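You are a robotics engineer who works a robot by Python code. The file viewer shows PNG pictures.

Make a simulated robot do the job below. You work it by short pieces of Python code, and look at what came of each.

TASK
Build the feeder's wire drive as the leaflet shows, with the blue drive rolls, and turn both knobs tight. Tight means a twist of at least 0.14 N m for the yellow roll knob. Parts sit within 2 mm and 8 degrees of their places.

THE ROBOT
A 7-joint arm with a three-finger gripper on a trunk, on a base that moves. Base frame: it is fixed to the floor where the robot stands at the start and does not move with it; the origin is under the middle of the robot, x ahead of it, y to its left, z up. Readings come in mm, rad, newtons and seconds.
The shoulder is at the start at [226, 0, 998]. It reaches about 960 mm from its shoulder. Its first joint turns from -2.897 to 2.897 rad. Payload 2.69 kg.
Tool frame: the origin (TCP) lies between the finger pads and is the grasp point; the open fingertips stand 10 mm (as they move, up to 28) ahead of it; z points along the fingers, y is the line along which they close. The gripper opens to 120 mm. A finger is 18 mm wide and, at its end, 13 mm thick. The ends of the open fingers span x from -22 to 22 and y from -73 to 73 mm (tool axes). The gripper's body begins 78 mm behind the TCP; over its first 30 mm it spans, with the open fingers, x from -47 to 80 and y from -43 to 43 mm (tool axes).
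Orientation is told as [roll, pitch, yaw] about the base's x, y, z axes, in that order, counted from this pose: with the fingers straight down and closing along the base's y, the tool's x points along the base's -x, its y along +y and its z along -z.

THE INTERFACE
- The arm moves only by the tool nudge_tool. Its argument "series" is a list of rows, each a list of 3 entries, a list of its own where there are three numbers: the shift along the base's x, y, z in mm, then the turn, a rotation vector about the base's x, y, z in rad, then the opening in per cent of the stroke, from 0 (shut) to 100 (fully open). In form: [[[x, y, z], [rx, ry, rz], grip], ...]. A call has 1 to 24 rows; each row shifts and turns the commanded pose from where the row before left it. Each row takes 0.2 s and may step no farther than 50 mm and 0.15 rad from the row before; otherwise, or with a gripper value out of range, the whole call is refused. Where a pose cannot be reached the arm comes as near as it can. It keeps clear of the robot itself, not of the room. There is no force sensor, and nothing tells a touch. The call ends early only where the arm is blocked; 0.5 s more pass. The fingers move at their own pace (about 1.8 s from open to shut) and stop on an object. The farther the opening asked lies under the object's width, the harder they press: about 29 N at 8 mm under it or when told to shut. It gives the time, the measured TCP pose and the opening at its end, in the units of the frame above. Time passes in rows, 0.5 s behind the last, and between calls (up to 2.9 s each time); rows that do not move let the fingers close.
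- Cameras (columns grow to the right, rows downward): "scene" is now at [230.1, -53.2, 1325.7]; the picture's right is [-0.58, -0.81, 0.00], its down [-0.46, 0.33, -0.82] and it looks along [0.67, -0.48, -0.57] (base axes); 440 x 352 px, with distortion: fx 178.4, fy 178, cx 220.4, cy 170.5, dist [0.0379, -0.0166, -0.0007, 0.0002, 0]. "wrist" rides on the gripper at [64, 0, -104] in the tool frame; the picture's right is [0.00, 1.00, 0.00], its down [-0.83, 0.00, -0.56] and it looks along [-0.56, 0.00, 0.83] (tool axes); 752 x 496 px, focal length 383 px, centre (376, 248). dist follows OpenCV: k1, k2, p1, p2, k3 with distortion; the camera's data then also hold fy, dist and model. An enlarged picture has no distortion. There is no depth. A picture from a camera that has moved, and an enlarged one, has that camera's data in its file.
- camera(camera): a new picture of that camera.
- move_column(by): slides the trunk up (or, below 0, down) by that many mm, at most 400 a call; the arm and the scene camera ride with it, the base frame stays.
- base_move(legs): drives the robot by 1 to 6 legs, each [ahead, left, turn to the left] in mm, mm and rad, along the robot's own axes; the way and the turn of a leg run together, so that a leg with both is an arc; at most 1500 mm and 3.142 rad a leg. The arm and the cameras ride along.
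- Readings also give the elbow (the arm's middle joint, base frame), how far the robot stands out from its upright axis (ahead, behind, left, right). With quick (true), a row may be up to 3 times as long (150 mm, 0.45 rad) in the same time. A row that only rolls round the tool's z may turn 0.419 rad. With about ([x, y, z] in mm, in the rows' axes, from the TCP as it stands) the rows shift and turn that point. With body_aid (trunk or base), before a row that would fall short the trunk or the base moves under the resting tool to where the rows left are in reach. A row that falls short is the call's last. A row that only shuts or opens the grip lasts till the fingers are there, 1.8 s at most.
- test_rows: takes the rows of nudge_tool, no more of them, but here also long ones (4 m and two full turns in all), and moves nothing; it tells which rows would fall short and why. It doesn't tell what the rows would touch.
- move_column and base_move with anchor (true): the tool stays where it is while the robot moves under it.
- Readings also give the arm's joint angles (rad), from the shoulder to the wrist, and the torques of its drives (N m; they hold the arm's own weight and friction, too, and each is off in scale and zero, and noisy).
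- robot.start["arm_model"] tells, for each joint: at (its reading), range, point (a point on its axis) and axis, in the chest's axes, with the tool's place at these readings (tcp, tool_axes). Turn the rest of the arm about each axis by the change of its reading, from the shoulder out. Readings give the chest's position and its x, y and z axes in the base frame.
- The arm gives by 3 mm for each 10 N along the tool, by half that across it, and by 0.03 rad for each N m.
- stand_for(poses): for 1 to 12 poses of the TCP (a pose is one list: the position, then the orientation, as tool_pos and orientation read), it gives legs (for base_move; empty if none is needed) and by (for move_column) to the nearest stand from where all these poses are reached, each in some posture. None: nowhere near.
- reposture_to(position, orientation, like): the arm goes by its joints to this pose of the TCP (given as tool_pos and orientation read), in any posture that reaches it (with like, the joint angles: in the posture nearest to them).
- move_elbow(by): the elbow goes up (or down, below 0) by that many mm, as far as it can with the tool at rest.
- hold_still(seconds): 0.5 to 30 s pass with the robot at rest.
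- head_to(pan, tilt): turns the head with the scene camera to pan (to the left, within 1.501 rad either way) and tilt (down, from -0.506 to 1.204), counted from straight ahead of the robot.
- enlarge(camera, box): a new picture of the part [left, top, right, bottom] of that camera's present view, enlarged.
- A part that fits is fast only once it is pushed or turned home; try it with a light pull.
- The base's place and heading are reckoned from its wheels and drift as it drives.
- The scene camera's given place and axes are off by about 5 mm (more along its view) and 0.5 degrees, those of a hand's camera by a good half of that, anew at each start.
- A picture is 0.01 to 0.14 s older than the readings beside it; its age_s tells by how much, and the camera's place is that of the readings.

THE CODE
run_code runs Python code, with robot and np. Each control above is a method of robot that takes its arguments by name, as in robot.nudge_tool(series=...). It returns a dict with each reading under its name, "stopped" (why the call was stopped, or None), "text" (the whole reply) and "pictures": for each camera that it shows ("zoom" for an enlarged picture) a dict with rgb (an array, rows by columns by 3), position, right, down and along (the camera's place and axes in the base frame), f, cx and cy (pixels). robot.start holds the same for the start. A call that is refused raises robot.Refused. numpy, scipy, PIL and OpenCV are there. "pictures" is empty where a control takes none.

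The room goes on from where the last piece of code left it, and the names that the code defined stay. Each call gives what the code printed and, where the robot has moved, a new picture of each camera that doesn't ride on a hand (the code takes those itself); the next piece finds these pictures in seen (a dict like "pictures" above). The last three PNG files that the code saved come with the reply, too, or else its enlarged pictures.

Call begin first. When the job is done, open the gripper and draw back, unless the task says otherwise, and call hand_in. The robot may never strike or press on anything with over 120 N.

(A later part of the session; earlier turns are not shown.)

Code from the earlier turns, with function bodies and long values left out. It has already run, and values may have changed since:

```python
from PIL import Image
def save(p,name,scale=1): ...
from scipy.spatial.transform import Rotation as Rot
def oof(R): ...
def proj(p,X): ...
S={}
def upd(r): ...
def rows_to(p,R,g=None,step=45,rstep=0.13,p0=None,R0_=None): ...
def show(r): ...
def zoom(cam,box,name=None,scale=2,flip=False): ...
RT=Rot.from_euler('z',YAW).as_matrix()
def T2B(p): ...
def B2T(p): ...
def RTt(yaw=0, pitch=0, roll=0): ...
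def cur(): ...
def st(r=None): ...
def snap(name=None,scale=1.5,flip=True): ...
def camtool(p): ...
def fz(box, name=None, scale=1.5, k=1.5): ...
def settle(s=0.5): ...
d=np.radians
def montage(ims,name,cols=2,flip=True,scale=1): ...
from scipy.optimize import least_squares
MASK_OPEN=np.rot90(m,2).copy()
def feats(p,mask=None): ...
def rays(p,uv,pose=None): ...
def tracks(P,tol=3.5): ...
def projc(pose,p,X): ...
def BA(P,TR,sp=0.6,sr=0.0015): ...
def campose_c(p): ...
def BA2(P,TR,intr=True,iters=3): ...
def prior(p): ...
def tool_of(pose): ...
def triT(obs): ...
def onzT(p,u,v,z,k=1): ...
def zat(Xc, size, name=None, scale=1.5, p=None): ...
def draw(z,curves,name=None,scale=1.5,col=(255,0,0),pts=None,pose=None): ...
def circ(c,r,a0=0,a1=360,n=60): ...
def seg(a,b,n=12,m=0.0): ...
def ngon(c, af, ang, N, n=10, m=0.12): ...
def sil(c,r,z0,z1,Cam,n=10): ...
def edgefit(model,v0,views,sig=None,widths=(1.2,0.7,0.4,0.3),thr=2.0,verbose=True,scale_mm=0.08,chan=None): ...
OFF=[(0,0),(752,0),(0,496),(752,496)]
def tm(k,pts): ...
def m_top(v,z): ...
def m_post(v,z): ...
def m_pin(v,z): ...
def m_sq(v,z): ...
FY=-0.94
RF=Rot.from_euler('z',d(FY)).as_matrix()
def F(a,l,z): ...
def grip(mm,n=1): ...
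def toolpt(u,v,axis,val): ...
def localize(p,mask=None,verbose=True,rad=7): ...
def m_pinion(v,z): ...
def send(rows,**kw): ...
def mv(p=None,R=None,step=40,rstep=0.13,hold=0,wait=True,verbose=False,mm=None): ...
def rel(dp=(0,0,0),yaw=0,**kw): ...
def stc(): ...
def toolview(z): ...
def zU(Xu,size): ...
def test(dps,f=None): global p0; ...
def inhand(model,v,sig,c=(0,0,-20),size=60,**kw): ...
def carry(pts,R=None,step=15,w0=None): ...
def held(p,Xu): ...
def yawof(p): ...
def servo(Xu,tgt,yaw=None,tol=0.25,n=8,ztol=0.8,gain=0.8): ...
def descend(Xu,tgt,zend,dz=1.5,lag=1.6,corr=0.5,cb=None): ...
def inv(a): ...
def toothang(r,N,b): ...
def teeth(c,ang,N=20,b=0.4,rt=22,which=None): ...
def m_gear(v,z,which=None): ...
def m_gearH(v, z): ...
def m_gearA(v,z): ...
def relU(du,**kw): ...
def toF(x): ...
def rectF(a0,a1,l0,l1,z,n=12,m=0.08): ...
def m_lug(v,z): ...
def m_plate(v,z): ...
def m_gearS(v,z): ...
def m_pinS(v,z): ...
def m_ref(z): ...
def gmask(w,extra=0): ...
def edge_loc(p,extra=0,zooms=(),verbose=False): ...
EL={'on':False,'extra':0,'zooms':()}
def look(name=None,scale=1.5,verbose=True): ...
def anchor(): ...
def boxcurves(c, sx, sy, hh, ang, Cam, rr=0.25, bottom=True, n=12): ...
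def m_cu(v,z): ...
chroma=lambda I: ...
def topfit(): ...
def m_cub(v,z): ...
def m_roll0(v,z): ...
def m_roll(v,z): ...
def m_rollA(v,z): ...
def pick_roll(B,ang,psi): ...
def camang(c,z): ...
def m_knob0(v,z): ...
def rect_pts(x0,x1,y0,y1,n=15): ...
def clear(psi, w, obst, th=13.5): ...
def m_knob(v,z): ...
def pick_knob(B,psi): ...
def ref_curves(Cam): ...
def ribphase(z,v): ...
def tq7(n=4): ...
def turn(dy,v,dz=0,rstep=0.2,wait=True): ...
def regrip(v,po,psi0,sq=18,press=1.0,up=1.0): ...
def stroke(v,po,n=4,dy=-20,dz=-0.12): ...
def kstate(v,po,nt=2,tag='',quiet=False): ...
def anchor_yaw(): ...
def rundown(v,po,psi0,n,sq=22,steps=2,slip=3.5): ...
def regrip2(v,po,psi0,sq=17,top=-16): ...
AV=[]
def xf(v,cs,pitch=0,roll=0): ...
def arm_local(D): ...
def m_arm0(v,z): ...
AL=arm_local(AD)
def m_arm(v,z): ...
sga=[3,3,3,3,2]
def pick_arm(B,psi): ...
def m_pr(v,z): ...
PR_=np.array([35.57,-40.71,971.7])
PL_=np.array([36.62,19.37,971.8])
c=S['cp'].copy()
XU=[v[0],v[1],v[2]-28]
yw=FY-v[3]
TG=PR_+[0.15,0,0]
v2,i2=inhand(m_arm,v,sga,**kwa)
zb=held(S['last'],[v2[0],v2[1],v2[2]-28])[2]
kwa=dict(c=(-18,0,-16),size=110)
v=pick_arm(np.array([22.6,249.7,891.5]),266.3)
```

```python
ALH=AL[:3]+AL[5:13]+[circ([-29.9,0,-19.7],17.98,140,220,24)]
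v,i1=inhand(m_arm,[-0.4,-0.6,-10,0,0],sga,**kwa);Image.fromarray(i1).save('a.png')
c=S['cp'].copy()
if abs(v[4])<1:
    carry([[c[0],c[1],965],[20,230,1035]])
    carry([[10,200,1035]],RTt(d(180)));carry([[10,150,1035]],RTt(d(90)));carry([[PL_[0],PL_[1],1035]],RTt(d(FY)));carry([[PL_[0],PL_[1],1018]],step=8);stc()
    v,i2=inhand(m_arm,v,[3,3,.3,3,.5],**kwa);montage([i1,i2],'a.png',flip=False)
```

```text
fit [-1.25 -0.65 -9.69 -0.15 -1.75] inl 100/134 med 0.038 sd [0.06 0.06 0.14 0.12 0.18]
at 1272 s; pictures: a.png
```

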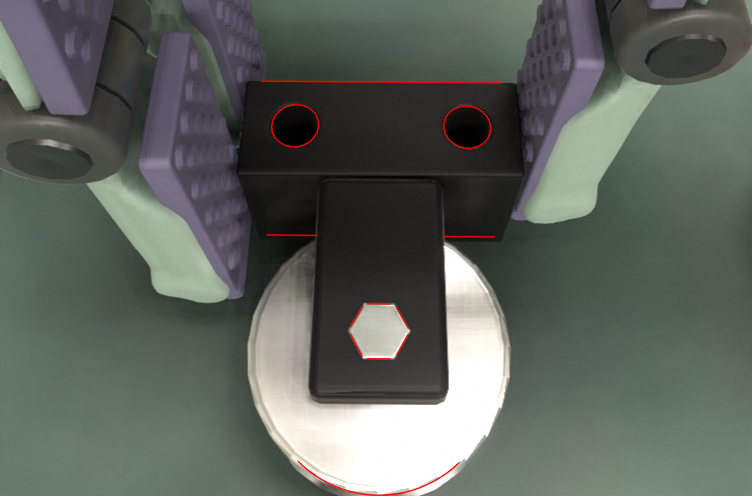

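```python
ALH=AL[:3]+AL[5:11]+[seg([-7.62,s*11,-27.5],[-7.62,s*19.8,-27.5],14) for s in(1,-1)]
v,i1=inhand(m_arm,[-0.6,-0.6,-10.3,0,0],sga,**kwa);Image.fromarray(i1).save('a.png')
c=S['cp'].copy()
if abs(v[4])<1:
    carry([[c[0],c[1],965],[20,230,1035]])
    carry([[10,200,1035]],RTt(d(180)));carry([[10,150,1035]],RTt(d(90)));carry([[PL_[0],PL_[1],1035]],RTt(d(FY)));carry([[PL_[0],PL_[1],1018]],step=8);stc()
    v,i2=inhand(m_arm,v,[3,3,.3,3,.5],**kwa);montage([i1,i2],'a.png',flip=False)
```

```text
fit [-1.79 -0.63 -8.61 -0.13 -0.01] inl 106/126 med 0.049 sd [0.09 0.06 0.19 0.1  0.12]
t=1291.0 cmd [  36.62   19.37 1018.  ] [ 0.    0.   -0.94] read-cmd [-0.4  0.4 -0.6] [ 0.1 -0.1 -0.1] w 41.9 q6,7 [1.808, 2.293] tq7 0.07
  fit [-1.73 -0.63 -8.72 -0.19 -0.05] inl 117/126 med 0.017 sd [0.07 0.05 0.16 0.09 0.1 ]
at 1291 s; pictures: scene, a.png
```

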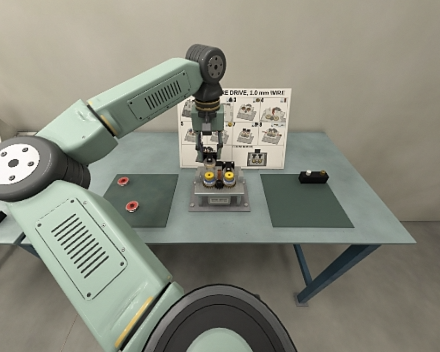

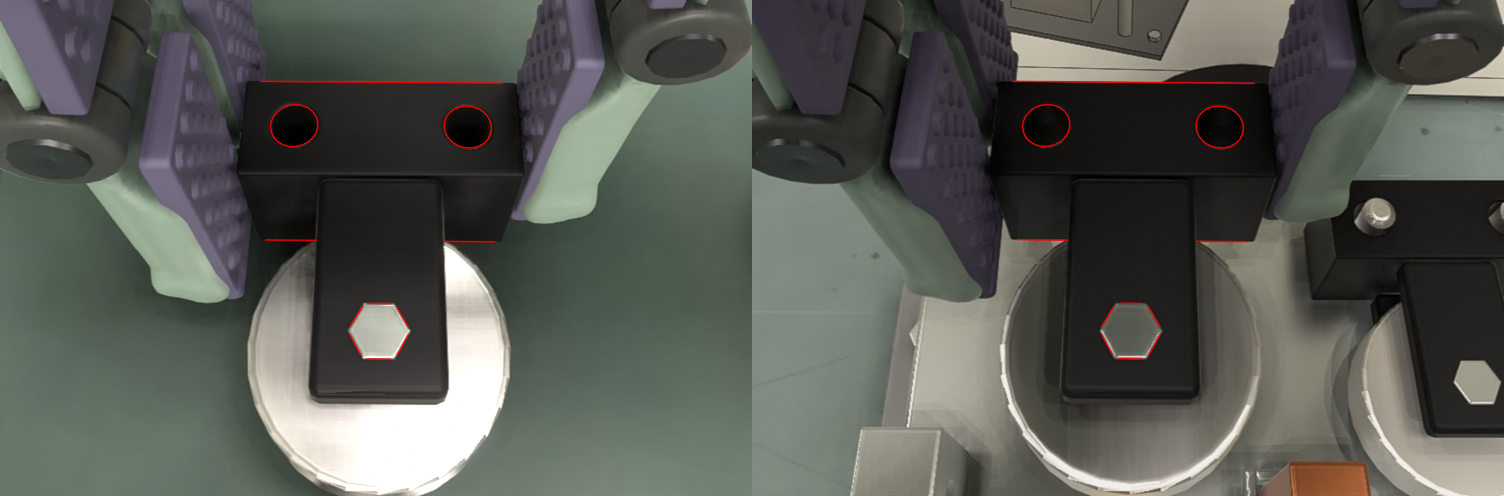

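```python
XU=[v[0],v[1],v[2]-27.5];yw=FY-v[3];TG=PL_+[0.1,0,0]
servo(XU,[*TG[:2],973.8],yw,tol=0.5,n=5)
ok=descend(XU,TG,935,dz=1.8,lag=3.0,corr=0.3)
v2,i2=inhand(m_arm,v,sga,**kwa);Image.fromarray(i2).save('a.png')
zb=held(S['last'],XU)[2];print(zb)
```

```text
servo 0 err [ 2.34  0.45 -7.33] yaw err 0.39 n 70
   servo 1 err [-0.16  0.24 -0.51] yaw err -0.03 n 74
   z 974.35 exy [-0.12  0.25] lag 0.00 rpy [-0.05 -0.05 -0.72] w 41.9 n 73 
   z 973.01 exy [-0.26 -0.75] lag 0.45 rpy [-0.03 -0.01 -0.73] w 41.9 n 75 
   z 970.87 exy [-0.41  0.44] lag 0.11 rpy [-0.    0.03 -0.67] w 41.9 n 70 
   z 969.00 exy [-0.25  0.44] lag 0.05 rpy [-0.   -0.07 -0.68] w 41.9 n 79 
   z 967.27 exy [-0.41  0.34] lag 0.11 rpy [-0.01 -0.04 -0.72] w 41.9 n 75 
   z 965.81 exy [0.67 0.49] lag 0.45 rpy [ 0.01 -0.07 -0.65] w 41.9 n 75 
   z 963.35 exy [ 0.26 -0.54] lag -0.20 rpy [ 0.01 -0.01 -0.68] w 41.9 n 72 
   z 961.71 exy [ 0.27 -0.57] lag -0.05 rpy [-0.03 -0.05 -0.66] w 41.9 n 69 
   z 960.11 exy [ 0.11 -0.22] lag 0.16 rpy [ 0.02 -0.05 -0.67] w 41.9 n 70 
   z 958.10 exy [-0.22  0.39] lag -0.06 rpy [-0.   -0.04 -0.7 ] w 41.9 n 69 
   z 956.03 exy [-0.3   0.43] lag -0.32 rpy [ 0.   -0.01 -0.68] w 41.9 n 70 
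   z 954.44 exy [-0.04  0.36] lag -0.11 rpy [ 0.08 -0.04 -0.61] w 41.9 n 70 
   z 952.41 exy [-0.23  0.17] lag -0.35 rpy [-0.01  0.   -0.66] w 41.9 n 74 
   z 950.73 exy [-0.51  0.04] lag -0.23 rpy [-0.04  0.04 -0.72] w 41.9 n 73 
   z 949.01 exy [-0.41  0.05] lag -0.15 rpy [-0.03 -0.04 -0.73] w 41.9 n 74 
   z 946.90 exy [-0.29  0.33] lag -0.45 rpy [ 0.03  0.06 -0.66] w 41.9 n 63 
   z 944.58 exy [0.37 0.22] lag -0.98 rpy [-0.03 -0.   -0.69] w 41.9 n 75 
   z 943.38 exy [ 0.11 -0.13] lag -0.38 rpy [ 0.   -0.02 -0.67] w 41.9 n 72 
   z 941.95 exy [ 0.07 -0.14] lag -0.01 rpy [ 0.01  0.04 -0.68] w 41.9 n 63 
   z 940.27 exy [-0.33 -0.13] lag 0.11 rpy [ 0.04  0.09 -0.75] w 41.9 n 68 
   z 940.01 exy [-0.28 -0.07] lag 1.65 rpy [ 0.04  0.07 -0.67] w 41.9 n 59 
   z 940.03 exy [-0.01 -0.12] lag 3.48 rpy [ 0.04 -0.08 -0.69] w 41.9 n 61 
   resistance
  fit [-1.6  -0.66 -9.07 -0.23 -0.  ] inl 106/126 med 0.034 sd [0.09 0.05 0.21 0.1  0.11]
940.0255913731772
at 1317 s; pictures: scene, a.png
```

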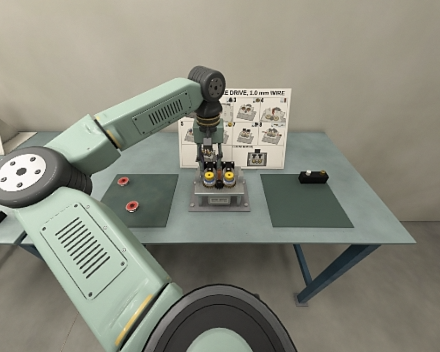

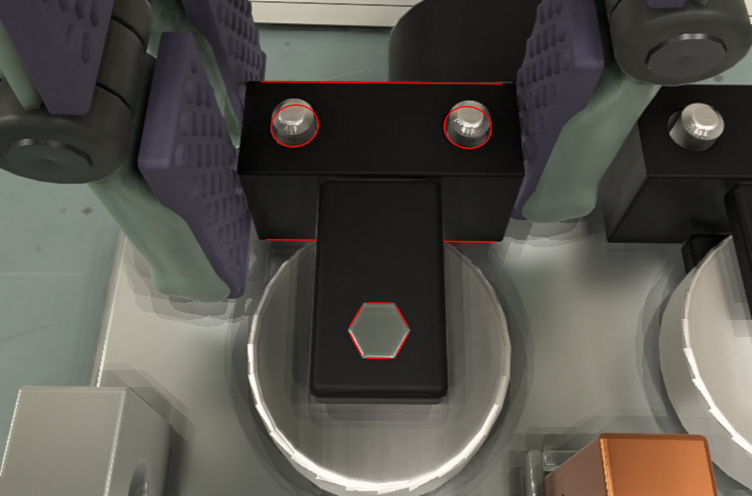

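```python
rel([0,0,3.5],step=1.5);grip(45.7);settle()
rel([0,0,48],step=6,wait=False);mv([-10,-10,1040],wait=False,mm=110);mv([-10,-10,1030]);p=look();anchor()
zat(F(28,0,960),175,'b.png',1.5)
WH=np.array([47.6,-334.7,909]);BR=np.array([46.9,-387,909]);WV=[]
mv([0,-150,1035],wait=False);mv([0,-360,1010],wait=False)
for P,y in [([-10,-360,975],0),([40,-360,985],0),([20,-345,975],-50),([20,-375,975],50)]:
    mv(P,RTt(d(y)));p=look();WV.append(zat((WH+BR)/2-[0,0,15],115))
montage([z['rgb'] for z in WV],'a.png')
```

```text
loc n=87 TCP [ -11.29  -10.57 1029.73] rpy [ 0.13  0.16 -0.6 ] | vis-cmd [-1.29 -0.57 -0.27] [ 0.13  0.16 -0.05] edge [0. 0. 0.]
  loc n=0 TCP [  -9.33 -358.99  973.96] rpy [ 0.14  0.1  -0.13] | vis-cmd [ 0.67  1.01 -1.04] [ 0.14  0.1  -0.13] edge [0. 0. 0.]
  loc n=0 TCP [  39.73 -359.56  985.42] rpy [ 0.12 -0.29  0.  ] | vis-cmd [-0.27  0.44  0.42] [ 0.12 -0.29  0.  ] edge [0. 0. 0.]
  loc n=0 TCP [  20.32 -344.18  974.17] rpy [ -0.17  -0.14 -49.74] | vis-cmd [ 0.32  0.82 -0.83] [-0.22  0.04  0.26] edge [0. 0. 0.]
  loc n=0 TCP [  20.09 -375.26  976.24] rpy [ 0.11 -0.14 49.86] | vis-cmd [ 0.09 -0.26  1.24] [ 0.18 -0.01 -0.14] edge [0. 0. 0.]
at 1335 s; pictures: scene, b.png, a.png
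```

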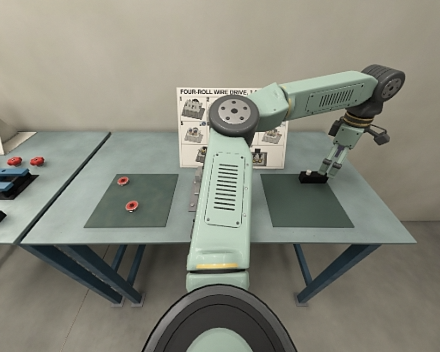

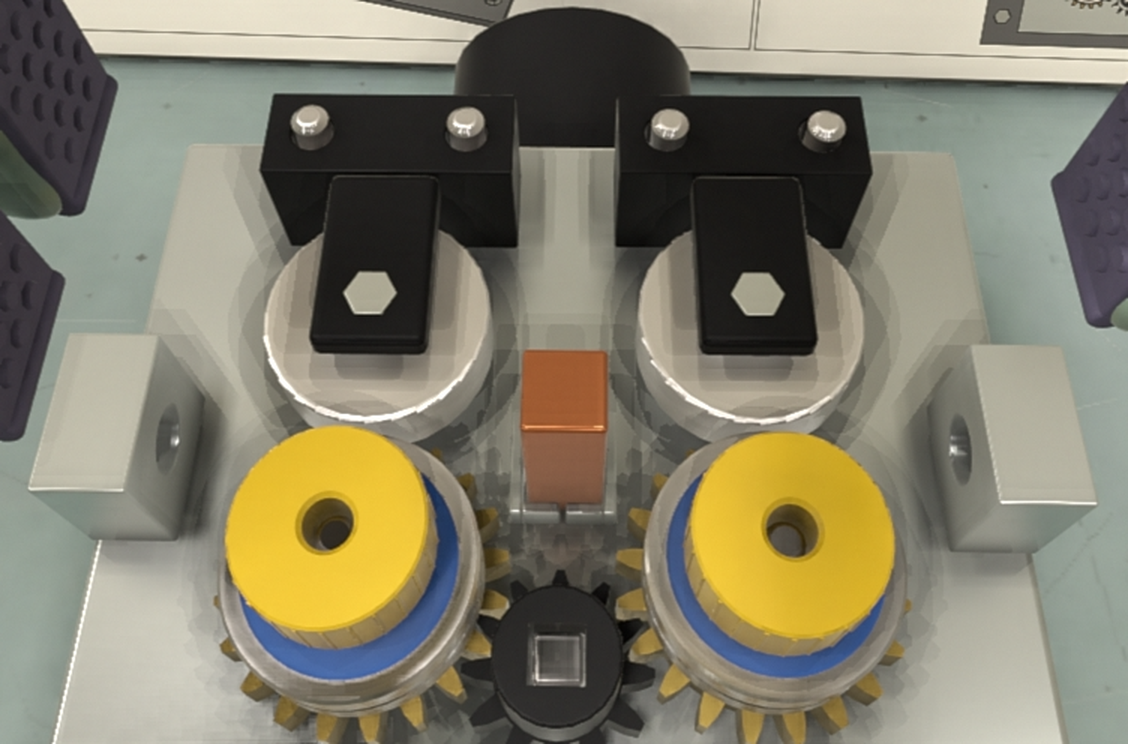

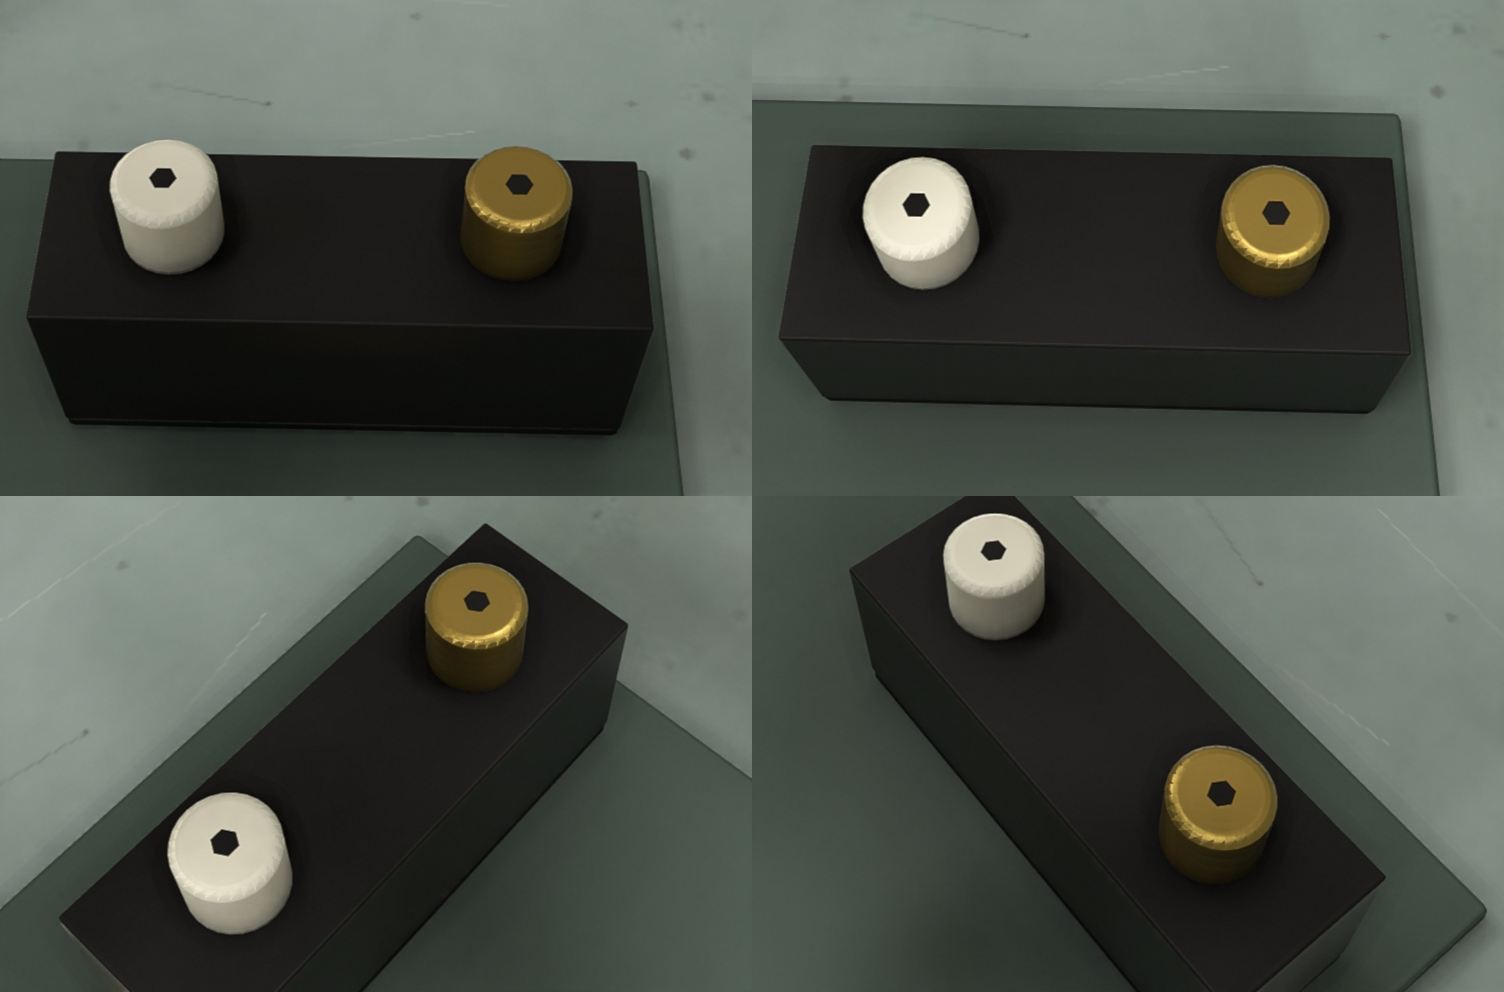

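```python
def tw(pts): return triT([(WV[i],q[0]-OFF[i][0],q[1]-OFF[i][1]) for i,q in enumerate(pts) if q])
print(tw([(163,178),(916,204),(225,843),(993,550)]),tw([(519,184),(1276,213),(477,601),(1221,793)]),sep='\n')
print(tw([(28,317),(780,337),(60,917),(850,570)]),tw([(653,328),(1410,353),(628,625),(1385,877)]),tw([(636,162),(1392,158),(485,523),None]),sep='\n')
def m_head(v,z):
    a=camang(v,z);return [circ(v[:3]-[0,0,.5],v[3]-.35,a+110,a+250,30),circ(v[:3]-[0,0,v[4]-.5],v[3]-.35,a-70,a+70,30),circ(v[:3],1.7,n=16)]+sil(v,v[3],v[2]-v[4]+2,v[2]-2,z['pose'][0])
ims=[]
for z,c in zip(WV,[(163,178),(916-752,204),(225,843-496),(993-752,550-496)]):
    vh=edgefit(m_head,[*onzT(z,*c,909.5),8,16],[z],sig=[1,1,.01,1,3],thr=1,widths=(1,0.6,0.4));ims.append(draw(z,m_head(vh,z),None,1))
montage(ims,'a.png',flip=False)
print(robot.start['arm_model']['range'])
```

```text
(array([  45.779, -330.811,  914.077]), array([0.172, 0.551, 0.619, 0.121]))
(array([  44.812, -380.963,  914.133]), array([0.259, 0.53 , 0.549, 0.057]))
(array([  36.031, -311.95 ,  906.406]), array([ 7.107,  5.871, 19.417,  6.632]))
(array([  35.302, -400.463,  904.258]), array([ 6.76 ,  6.208,  7.391, 20.199]))
(array([  59.58 , -401.261,  899.199]), array([0.323, 0.509, 0.571]))
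  fit [  49.18 -329.94  909.5     7.78   14.88] inl 87/96 med 0.038 sd [0.06 0.04 0.01 0.04 0.18]
  fit [  47.99 -330.37  909.5     7.81   15.5 ] inl 84/96 med 0.047 sd [0.06 0.04 0.01 0.04 0.31]
  fit [  47.1  -331.51  909.5     7.79   15.51] inl 84/96 med 0.040 sd [0.05 0.04 0.01 0.04 0.3 ]
  fit [  47.56 -328.24  909.5     7.8    14.95] inl 88/96 med 0.038 sd [0.05 0.06 0.01 0.04 0.19]
[[-2.86234, 2.86234], [-1.15192, 2.16421], [-2.56563, 2.56563], [0.03491, 2.56563], [-2.86234, 2.86234], [-2.00713, 2.00713], [-3.00197, 3.00197]]
at 1335 s; pictures: a.png
```

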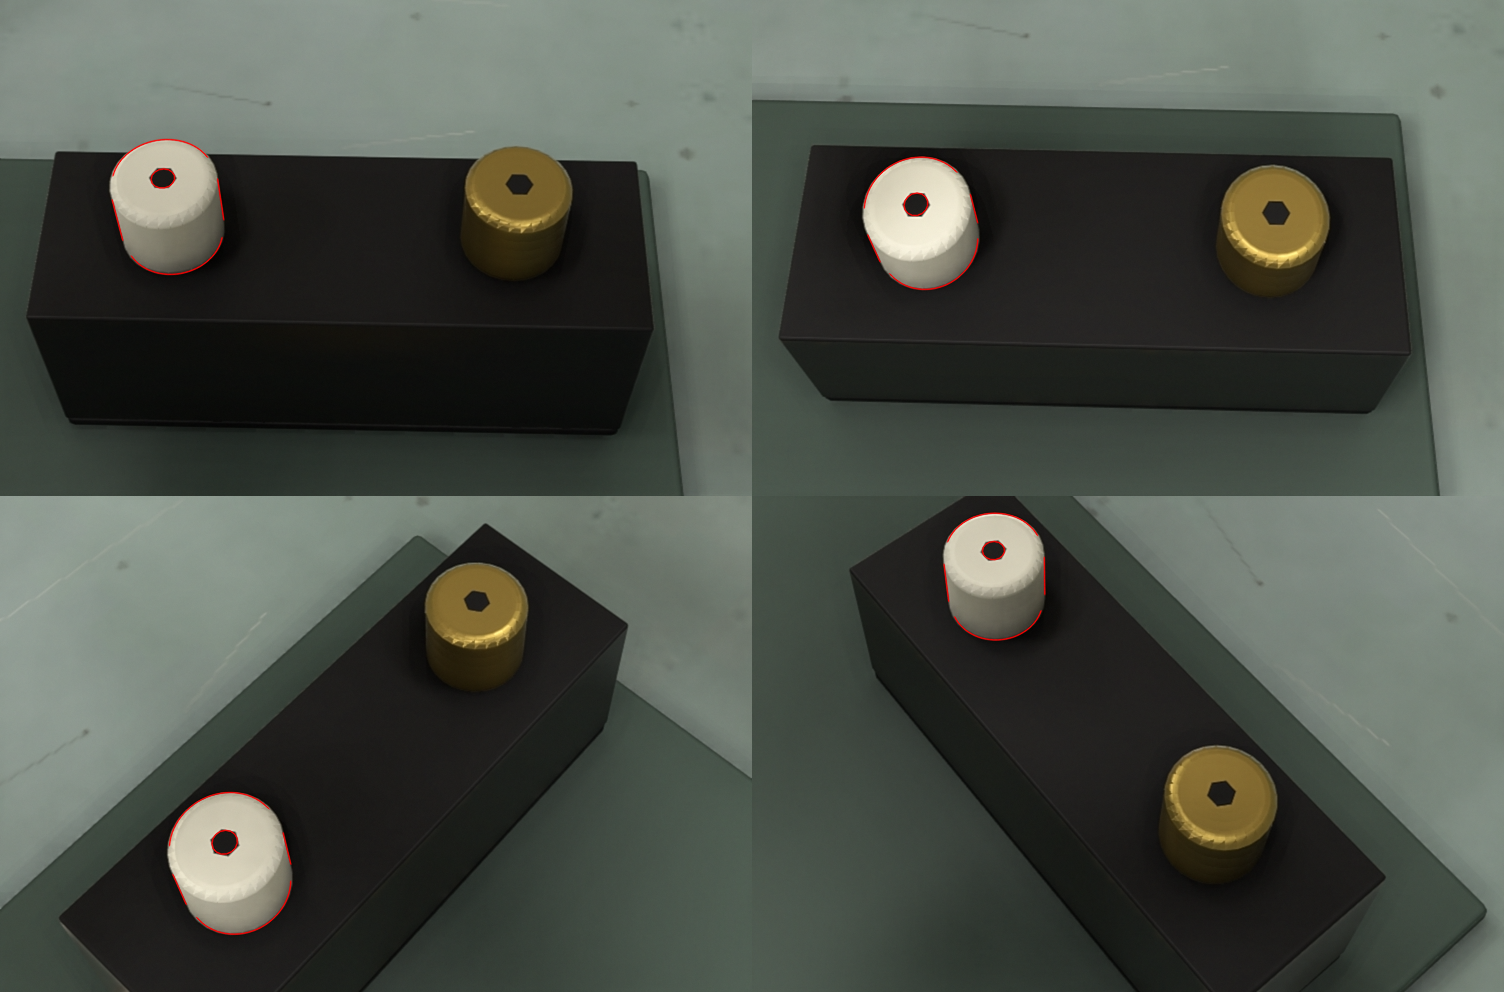

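```python
AM=robot.start['arm_model']
def FK(q,r=None):
    r=r or S['r'];Rc=np.array(r['chest axes']).T;pc=np.array(r['chest position'])
    M=np.eye(3);t=np.zeros(3);pts=[];axs=[]
    for i in range(7):
        pt=np.array(AM['point'][i]);ax=np.array(AM['axis'][i]);pts.append(M@pt+t);axs.append(M@ax)
        Ri=Rot.from_rotvec(ax/np.linalg.norm(ax)*(q[i]-AM['at'][i])).as_matrix();t=t+M@(pt-Ri@pt);M=M@Ri
    toT=lambda x:B2T(pc+Rc@x)
    return toT(M@np.array(AM['tcp'])+t),RT.T@Rc@M@np.array(AM['tool_axes']).T,np.array([toT(x) for x in pts]),np.array([RT.T@Rc@a for a in axs])
f=FK(S['q']);print(f[0],cur()[0],np.degrees(oof(f[1])));print(f[2]);print(f[3])
RNG=np.array(AM['range'])
def IK(P,Rm,q0,ez=None):
    def res(q):
        f=FK(q);return np.r_[f[0]-P,300*Rot.from_matrix(f[1]@Rm.T).as_rotvec(),0.3*(q-q0),[] if ez is None else [0.3*(f[2][3][2]-ez)]]
    s=least_squares(res,np.clip(q0,RNG[:,0]+.02,RNG[:,1]-.02),bounds=(RNG[:,0],RNG[:,1]));return s.x,np.abs(s.fun[:6]).max()
def RH(s):  # level hand pointing along s*l (feeder axes), camera up
    zt=RF@np.array([0,s,0.]);xt=np.array([0,0,1.]);return np.array([xt,np.cross(zt,xt),zt]).T
for s,q0 in[(-1,[-1.4,1.9,1.0,1.6,0,1.6,1.0]),(1,[1.4,1.9,-1.0,1.6,0,1.6,-1.0])]:
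    for ez in(1100,1160,1220):
        q,e=IK(F(18.5,-s*104,954),RH(s),np.array(q0,float),ez);f=FK(q);print(s,q.round(2),round(e,1),'elbow',f[2][3].round(0),'wrist',f[2][5].round(0),'ax6',f[3][5].round(2))
sc=robot.camera(camera='scene')['pictures']['scene'];zs=zoom('scene',[320,50,425,170],'a.png',2.5);f=FK(S['q'])
print(zs['f'],zs['rgb'].shape,proj(zs,T2B(f[2][5]))*2.5,(T2B(f[2][5])-zs['position'])@zs['along'],[proj(zs,T2B(f[2][5]+k*f[3][5]))*2.5 for k in(-50,50)])
```

```text
[  22.192 -374.787  976.831] [  19.971 -374.557  976.7  ] [ 0.243 -0.201 49.929]
[[-425.013   -3.26  1133.7  ]
 [-425.013   -3.26  1033.7  ]
 [-324.858   -2.294 1074.241]
 [ -90.879  -35.331 1168.577]
 [ -33.098 -138.521 1191.293]
 [  22.436 -375.979 1212.228]
 [  22.322 -375.698 1142.228]]
[[ 0.     0.    -1.   ]
 [ 0.01  -1.     0.   ]
 [ 0.927  0.009  0.375]
 [ 0.375  0.006 -0.927]
 [ 0.227 -0.97   0.086]
 [ 0.974  0.228  0.   ]
 [-0.001  0.005 -1.   ]]
-1 [-1.42  1.8   2.    1.65 -0.26  1.46  2.01] 0.0 elbow [-338.  342. 1100.] wrist [ -7. 330. 954.] ax6 [-0.43  0.01 -0.9 ]
-1 [-1.29  1.99  2.25  1.65 -0.49  1.54  2.22] 0.0 elbow [-304.  314. 1160.] wrist [ -7. 330. 954.] ax6 [-0.61  0.01 -0.79]
-1 [-1.1   2.15  2.57  1.66 -0.7   1.67  2.42] 0.9 elbow [-262.  269. 1207.] wrist [ -8. 329. 955.] ax6 [-0.75  0.01 -0.66]
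1 [ 1.44  1.8  -2.    1.65  0.26  1.46 -2.01] 0.0 elbow [-349. -351. 1100.] wrist [ -19. -349.  954.] ax6 [ 0.43 -0.01  0.9 ]
1 [ 1.31  1.99 -2.25  1.65  0.49  1.54 -2.22] 0.0 elbow [-315. -324. 1160.] wrist [ -19. -349.  954.] ax6 [ 0.61 -0.01  0.79]
1 [ 1.12  2.15 -2.57  1.66  0.7   1.67 -2.42] 0.9 elbow [-270. -281. 1207.] wrist [ -19. -349.  956.] ax6 [ 0.75 -0.01  0.66]
529.5 (351, 440, 3) [632.707 243.475] 411.3043481928646 [array([786.874, 299.867]), array([503.095, 196.065])]
at 1335 s; pictures: a.png
```

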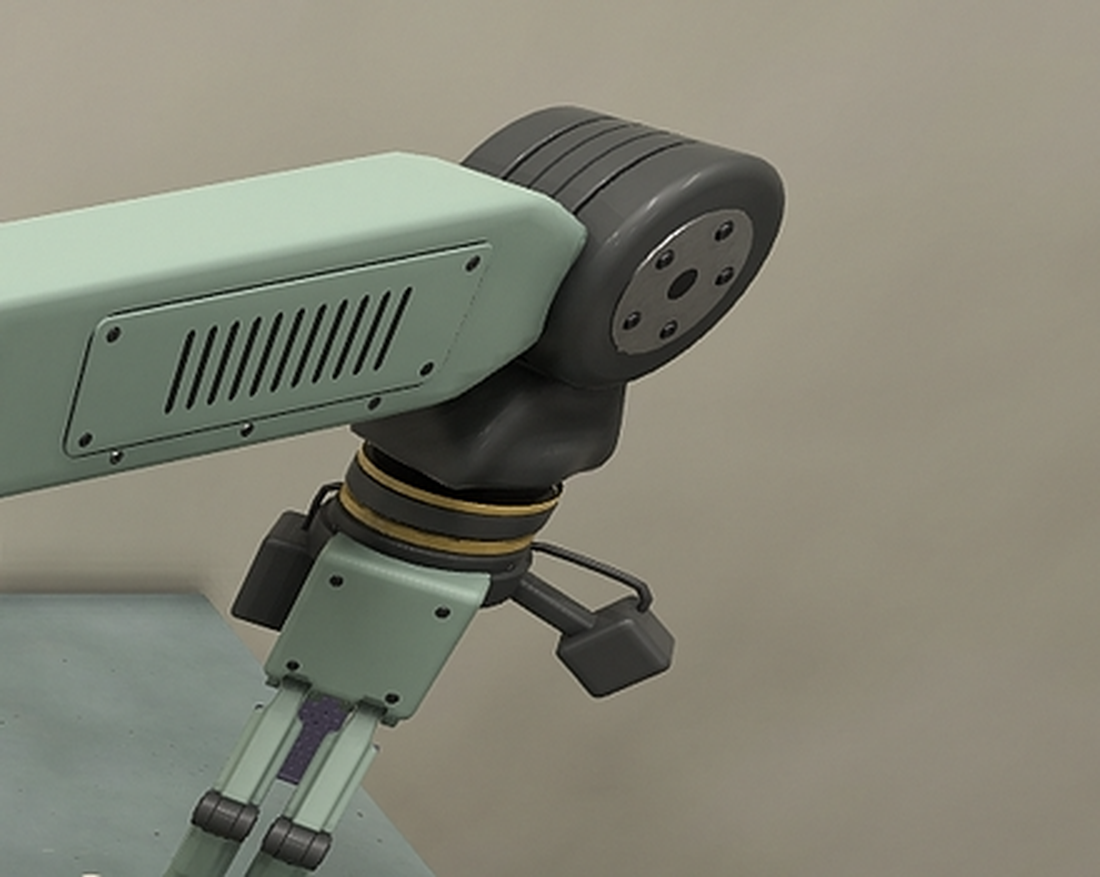

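```python
def m_hd(v,z):
    v=np.array(v);a=camang(v,z);return [circ(v[:3]-[0,0,.5],7.25,a+115,a+245,30),circ(v[:3]-[0,0,14.5],7.25,a-45,a+55,24)]+ngon(v[:3],3.3,v[3],6,3)+sil(v,7.58,v[2]-12,v[2]-2,z['pose'][0])
sgh=[3,3,.7,30];kwh=dict(c=(0,0,-22),size=45)
def pick_guide(B,psi):
    mv([B[0],B[1],S['cp'][2]],RTt(d(psi)),wait=False,mm=28);mv([B[0],B[1],955],step=15,verbose=True)
    p=look();z=zat(B-[0,0,6],50);v=edgefit(m_hd,[*B,0],[z],sig=sgh,thr=1,widths=(2,1.5,1,0.5,0.3));i0=draw(z,m_hd(v,z),None,1)
    e=v[:3]-held(p,[0,-0.4,-13.6]);print(e);an=v[3]-psi
    rel(e,step=6,verbose=True)
    v,i1=inhand(m_hd,[0,-0.4,-13.6,an],sgh,**kwh)
    for k in range(4):
        if abs(v[0]+0.1)>0.45 or abs(v[1]+0.3)>0.6:
            relU([(v[0]+0.1)*.8,(v[1]+0.3)*.8,0]);v,i1=inhand(m_hd,[0,-0.4,v[2],v[3]],sgh,**kwh)
    grip(11);settle();grip(7);settle();stc()
    v,i2=inhand(m_hd,v,sgh,**kwh)
    rel([0,0,6],step=1.5,verbose=True);v,i3=inhand(m_hd,v,sgh,**kwh)
    montage([i0,i1,i2,i3],'a.png',flip=False);return v
WH=np.array([45.8,-330.8,914.1]);BR=np.array([44.8,-381,914.1])
v=pick_guide(WH,89)
```

```text
t=1337.8 cmd [  45.8 -330.8  955. ] [ 0.  0. 89.] read-cmd [ 2.9  0.1 -0.4] [-0.1  0.1  0. ] w 28.0 q6,7 [1.623, 0.309] tq7 0.02
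  loc n=0 TCP [  47.76 -331.23  954.87] rpy [ 0.05  0.01 88.99] | vis-cmd [ 1.96 -0.43 -0.13] [-0.01  0.05 -0.01] edge [0. 0. 0.]
  fit [  46.7  -331.04  914.53   -1.14] inl 92/92 med 0.046 sd [0.04 0.16 0.38 5.88]
[ -1.453   0.198 -26.737]
t=1339.6 cmd [  44.35 -330.6   928.26] [ 0.  0. 89.] read-cmd [ 1.4 -0.3 -0.1] [-0.1  0.1  0. ] w 28.0 q6,7 [1.583, 0.291] tq7 0.03
  fit [  0.17  -0.29 -13.97 -90.22] inl 92/92 med 0.047 sd [0.16 0.04 0.32 6.18]
t=1342.0 cmd [  44.35 -330.6   928.26] [ 0.  0. 89.] read-cmd [ 1.4 -0.3  0. ] [-0.1  0.1  0. ] w 13.4 q6,7 [1.583, 0.291] tq7 0.05
  fit [  0.31   0.05 -14.01 -90.88] inl 88/92 med 0.053 sd [0.17 0.04 0.33 6.34]
t=1343.8 cmd [  44.35 -330.6   934.26] [ 0.  0. 89.] read-cmd [1.3 0.2 0.4] [ 0. -0.  0.] w 13.4 q6,7 [1.592, 0.293] tq7 0.02
  fit [  0.26   0.04 -13.91 -91.02] inl 80/92 med 0.057 sd [0.18 0.04 0.34 6.25]
at 1344 s; pictures: scene, a.png
```

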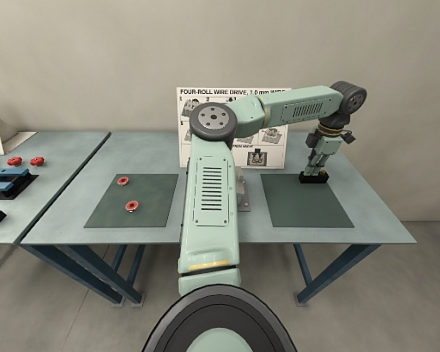

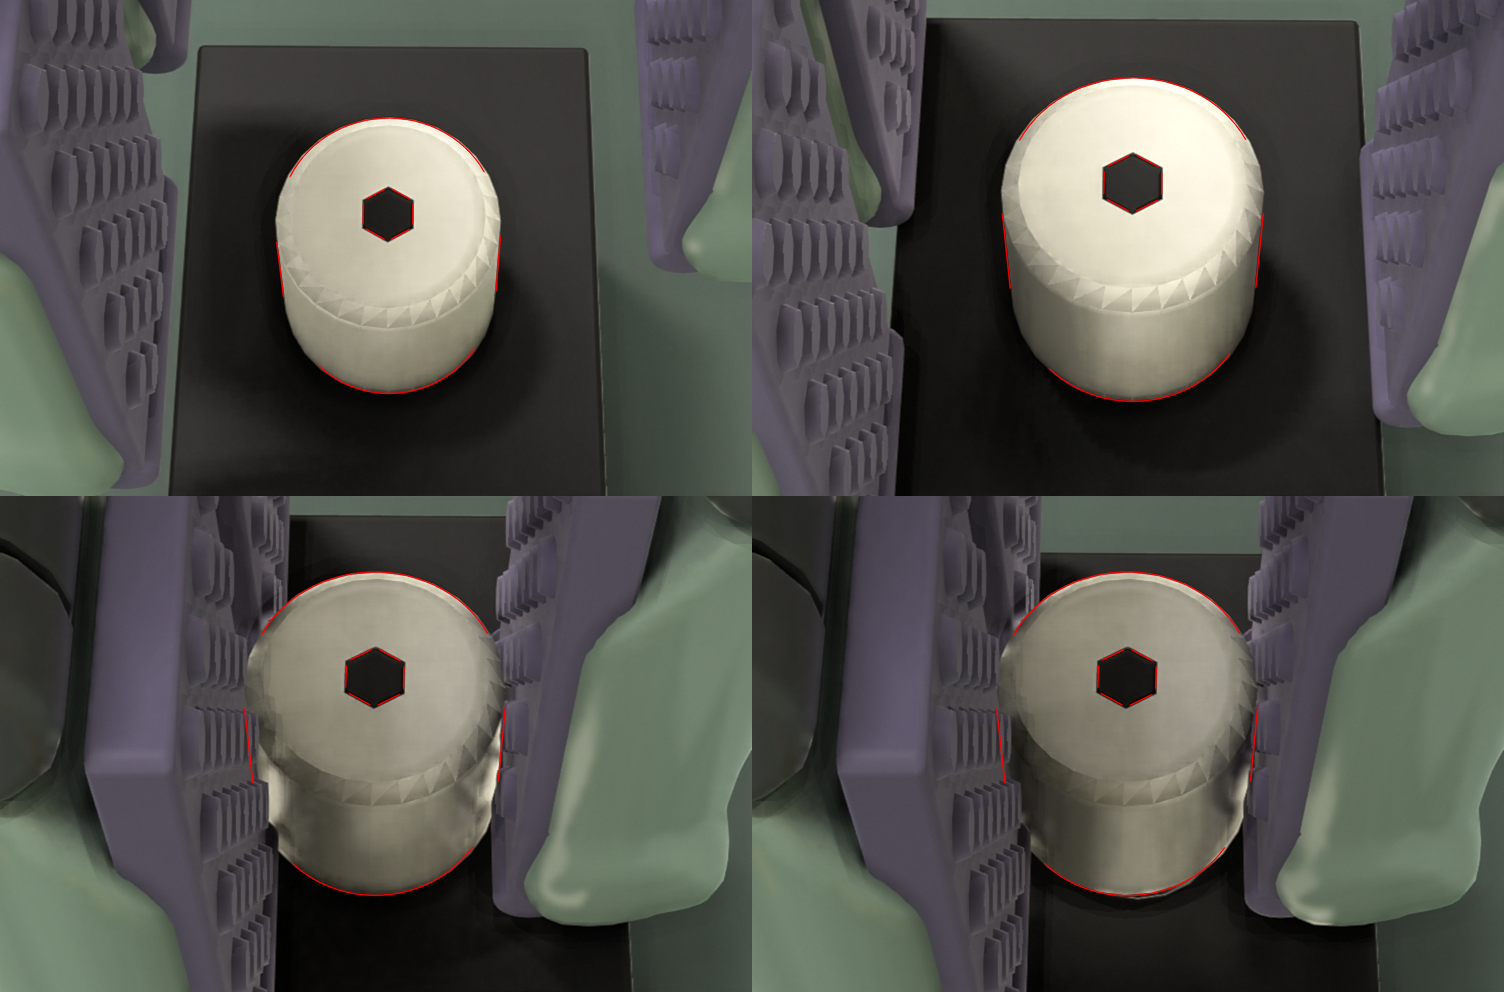

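```python
rel([0,0,14],step=2,verbose=True);look();z1_=zU((0,0,-38),70)
rel([0,0,26],step=3,verbose=True);look();z2_=zU((0,0,-38),70)
f=FK(S['q']);sc=robot.camera(camera='scene')['pictures']['scene'];uv=proj(sc,T2B(cur()[0]-[0,0,40]));zs=zoom('scene',[uv[0]-22,uv[1]-18,uv[0]+22,uv[1]+18],'b.png',2)
montage([z1_['rgb'],z2_['rgb']],'a.png')
```

```text
t=1345.9 cmd [  44.35 -330.6   948.26] [ 0.  0. 89.] read-cmd [0.9 0.6 0.2] [-0.  -0.2  0. ] w 13.4 q6,7 [1.611, 0.297] tq7 0.07
  loc n=0 TCP [  44.68 -330.81  948.39] rpy [-0.24  0.01 89.  ] | vis-cmd [ 0.34 -0.21  0.12] [-0.01 -0.24  0.  ] edge [0. 0. 0.]
t=1348.5 cmd [  44.35 -330.6   974.26] [ 0.  0. 89.] read-cmd [1.3 0.5 0.8] [0.  0.1 0. ] w 13.4 q6,7 [1.653, 0.314] tq7 0.03
  loc n=0 TCP [  45.53 -330.92  974.95] rpy [ 0.03  0.04 88.97] | vis-cmd [ 1.18 -0.31  0.69] [-0.04  0.03 -0.03] edge [0. 0. 0.]
at 1349 s; pictures: scene, b.png, a.png
```

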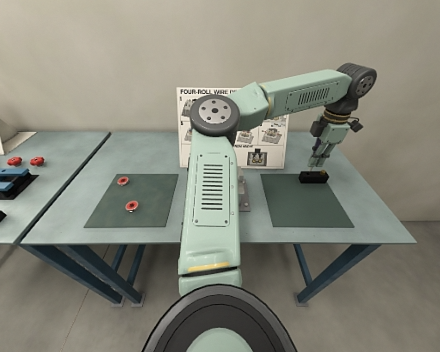

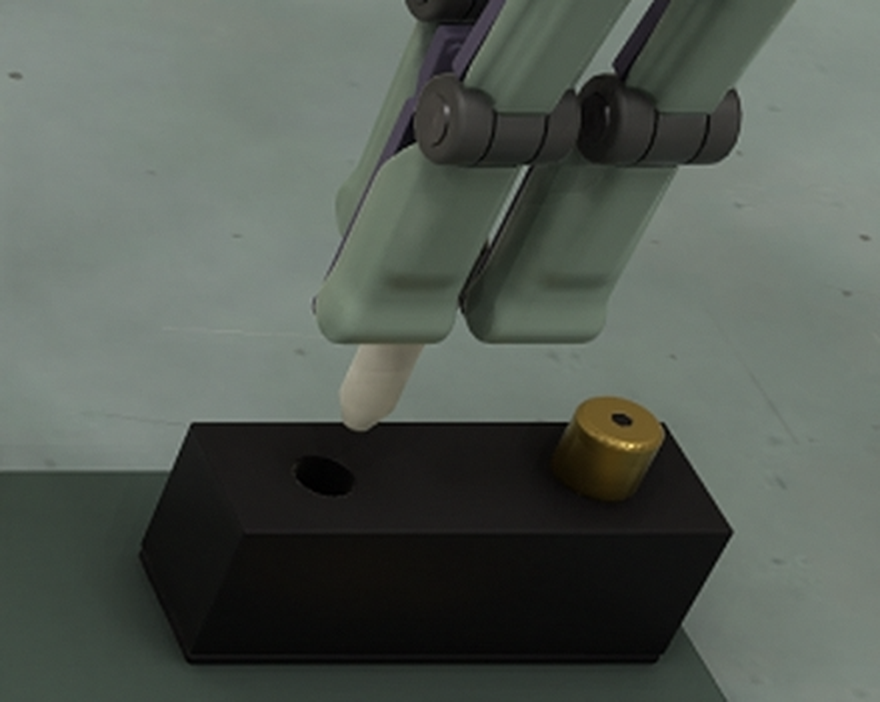

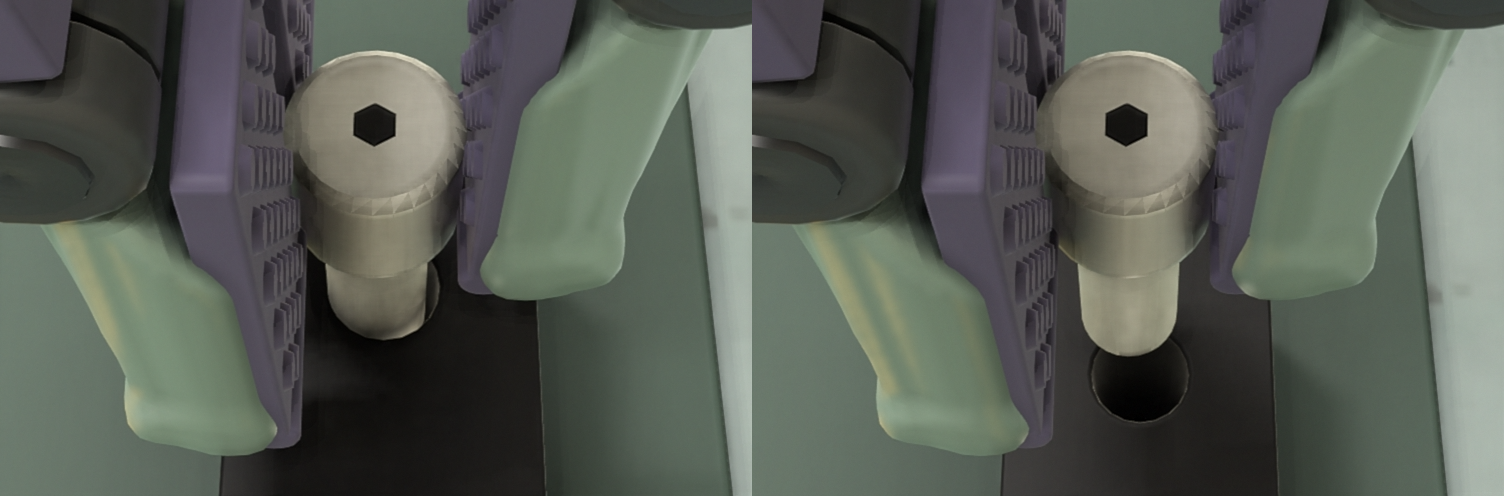

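```python
def m_sh(v,z):
    # v: x,y of the axis, radius, z of the cylinder's end, dy per mm of length (deg)
    cs=sil([v[0],v[1]],v[2],v[3]+0.5,-42,z['pose'][0],16)+[circ([v[0],v[1],v[3]],v[2],110,250,30)]
    return [c+np.c_[0*c[:,0],np.tan(d(v[4]))*(-21-c[:,2]),0*c[:,0]] for c in cs]
vw=v.copy();sh=edgefit(m_sh,[v[0],v[1],5,-55,0],[z2_],sig=[.01,.05,1,10,3],thr=1,widths=(2,1.2,0.6,0.3));draw(z2_,m_sh(sh,z2_),'a.png',1.3)
carry([[30,-320,1065]]);carry([[-13,0,1075],[-13,170,1065]])
rows=rows_to(T2B([-13,175,1040]),RT@RH(-1),None,40,0.1,T2B(S['cp']),RT@S['cR'])+rows_to(T2B(F(18.5,170,954)),RT@RH(-1),None,40,0.1,T2B([-13,175,1040]),RT@RH(-1))+rows_to(T2B(F(18.5,100,954)),RT@RH(-1),None,40,0.1,T2B(F(18.5,170,954)),RT@RH(-1))
print(len(rows),robot.test_rows(series=rows)['text']);stc();print(S['q'],B2T(S['r']['elbow']))
```

```text
fit [  0.26   0.04   4.84 -54.12  -0.19] inl 62/62 med 0.006 sd [0.01 0.05 0.03 0.18 0.11]
21 every row is in reach
t=1359.1 cmd [ -13.  170. 1065.] [ 0.  0. 89.] read-cmd [2.2 1.4 3.4] [ 0.5 -0.1  0. ] w 13.4 q6,7 [1.929, 1.047] tq7 -0.02
[-1.326  1.908  1.136  1.712  1.155  1.929  1.047] [-311.673  313.073 1163.8  ]
at 1359 s; pictures: scene, a.png
```

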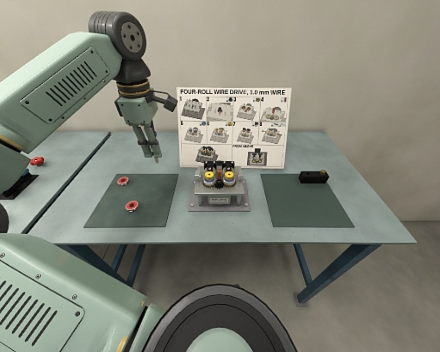

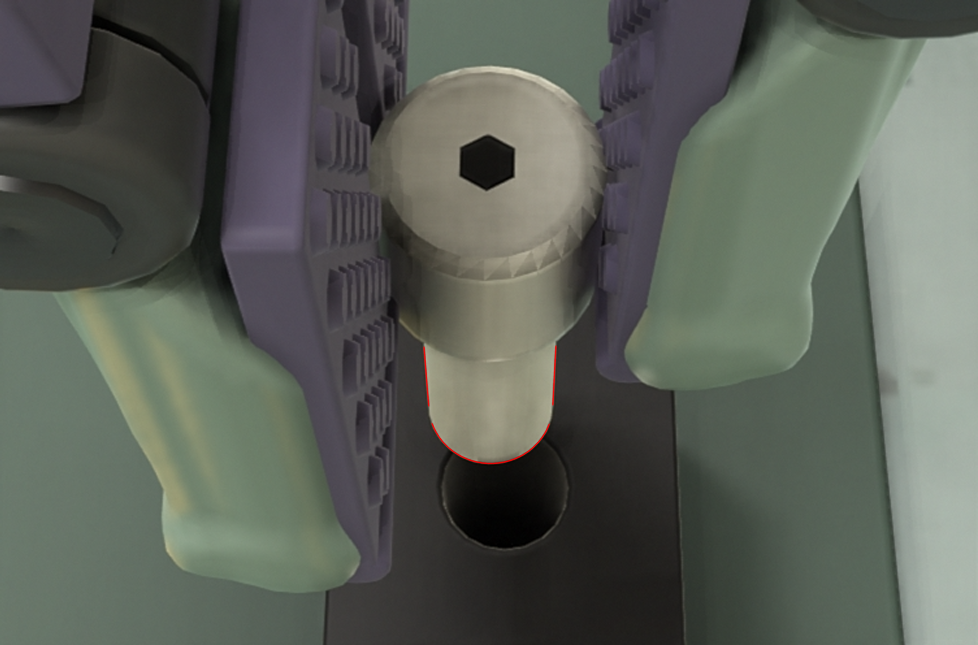

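```python
def stq():
    f=FK(S['q']);p,R=cur();print('TCP',p.round(1),'rot err',np.degrees(Rot.from_matrix(R@S['cR'].T).as_rotvec()).round(2),'q',S['q'].round(2),'elbow',f[2][3].round(0),'wrist',f[2][5].round(0),'ax6',f[3][5].round(2),'w',S['w'],'trunk',S['r']['trunk travel left (down, up)'])
carry([[-13,170,1050]],RH(-1));stq()
carry([F(18.5,170,1000)]);stq()
p=look('a.png')
```

```text
TCP [ -11.2  171.7 1056.1] rot err [ 0.16 -0.01  0.03] q [-1.42  1.24  1.12  1.45  0.37  1.7   1.18] elbow [-341.  334.  935.] wrist [  -8.  407. 1056.] ax6 [ 0.38 -0.   -0.93] w 13.4 trunk [-616.0, -2.0]
TCP [  -8.3  162.6 1004.9] rot err [ 0.22 -0.01  0.03] q [-1.43  1.15  1.16  1.47  0.44  1.7   1.24] elbow [-344.  324.  905.] wrist [  -5.  398. 1005.] ax6 [ 0.32 -0.   -0.95] w 13.4 trunk [-616.0, -2.0]
  loc n=30 TCP [  -9.28  161.6  1005.38] rpy [-11.23  89.78  77.82] | vis-cmd [0.86 1.38 5.38] [ 0.22 -0.05 -0.01] edge [0. 0. 0.]
at 1366 s; pictures: scene, a.png
```

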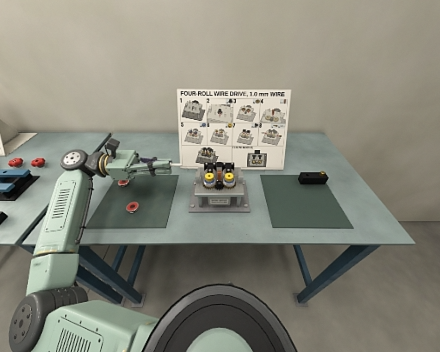

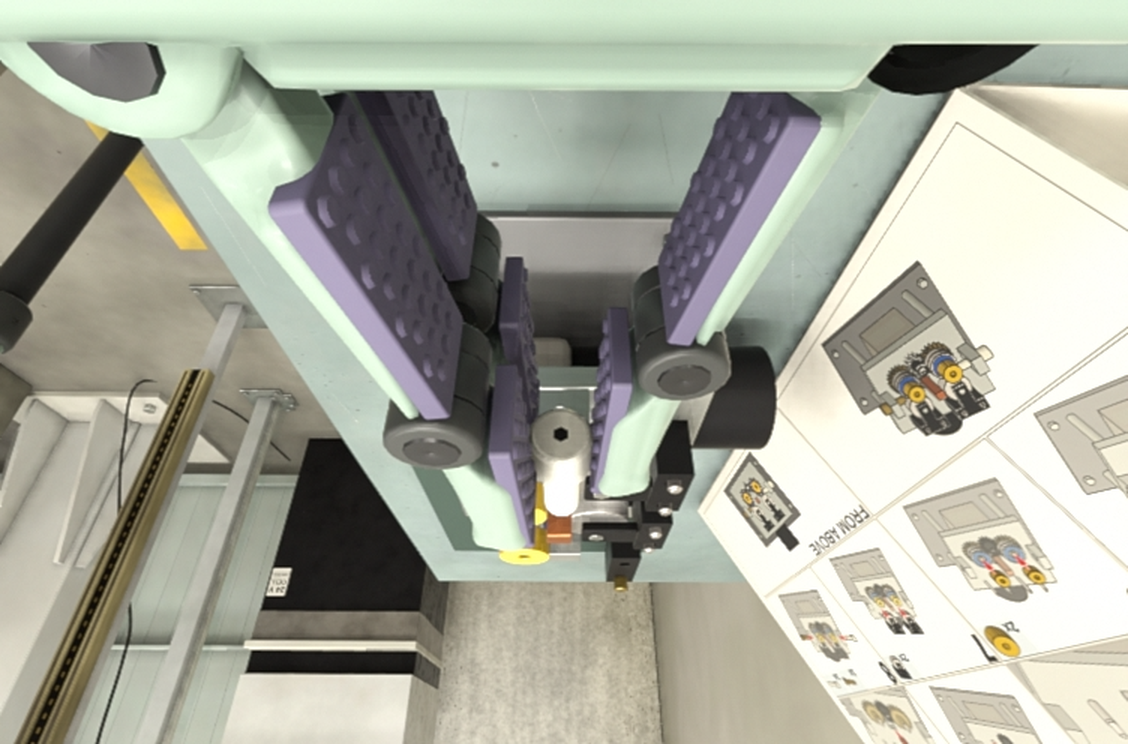

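```python
r=upd(robot.move_elbow(by=230));print(r['stopped']);settle();stq()
def look(name=None,scale=1.5,verbose=True,flip=True):
    p=snap(name,scale,flip); localize(p,MASK_OPEN if S['w']>115 else gmask(S['w']),False); S['last']=p; p['cp'],p['cR']=S['cp'].copy(),S['cR'].copy()
    if EL['on']: edge_loc(p,EL['extra'],EL['zooms'])
    if verbose: print('  loc n=%d'%p['loc'],'TCP',p['vp'].round(2),'| vis-cmd',(p['vp']-S['cp']).round(2),np.degrees(Rot.from_matrix(p['vR']@S['cR'].T).as_rotvec()).round(2),'edge',p.get('edv',np.zeros(3))[:3].round(2))
    return p
p=look();anchor()
if FK(S['q'])[2][3][2]>1050:
    mv(F(18.5,170,975),RH(-1),step=8);stq()
    mv(F(18.5,170,954),RH(-1),step=6);stq()
    p=look('a.png',flip=False)
```

```text
None
TCP [  -8.3  162.2 1004.6] rot err [ 0.27 -0.03  0.15] q [-1.4   1.9   2.06  1.47 -0.36  1.67  1.99] elbow [-334.  332. 1138.] wrist [  -4.  397. 1005.] ax6 [-0.41  0.01 -0.91] w 13.4 trunk [-616.0, -2.0]
  loc n=27 TCP [  -9.6   161.41 1005.19] | vis-cmd [0.54 1.19 5.19] [ 0.22 -0.05  0.01] edge [0. 0. 0.]
TCP [ -8.9 159.3 974. ] rot err [ 0.22 -0.01  0.09] q [-1.41  1.82  2.03  1.46 -0.28  1.64  1.99] elbow [-336.  340. 1109.] wrist [ -5. 396. 974.] ax6 [-0.4   0.01 -0.91] w 13.4 trunk [-616.0, -2.0]
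TCP [ -8.  160.1 953.2] rot err [ 0.16 -0.01  0.15] q [-1.4   1.78  2.05  1.45 -0.26  1.64  2.01] elbow [-332.  342. 1097.] wrist [ -4. 397. 954.] ax6 [-0.43  0.01 -0.9 ] w 13.4 trunk [-616.0, -2.0]
  loc n=11 TCP [ -8.79 159.67 953.59] | vis-cmd [ 1.36 -0.55 -0.41] [ 0.16 -0.01  0.03] edge [0. 0. 0.]
at 1372 s; pictures: scene, a.png
```

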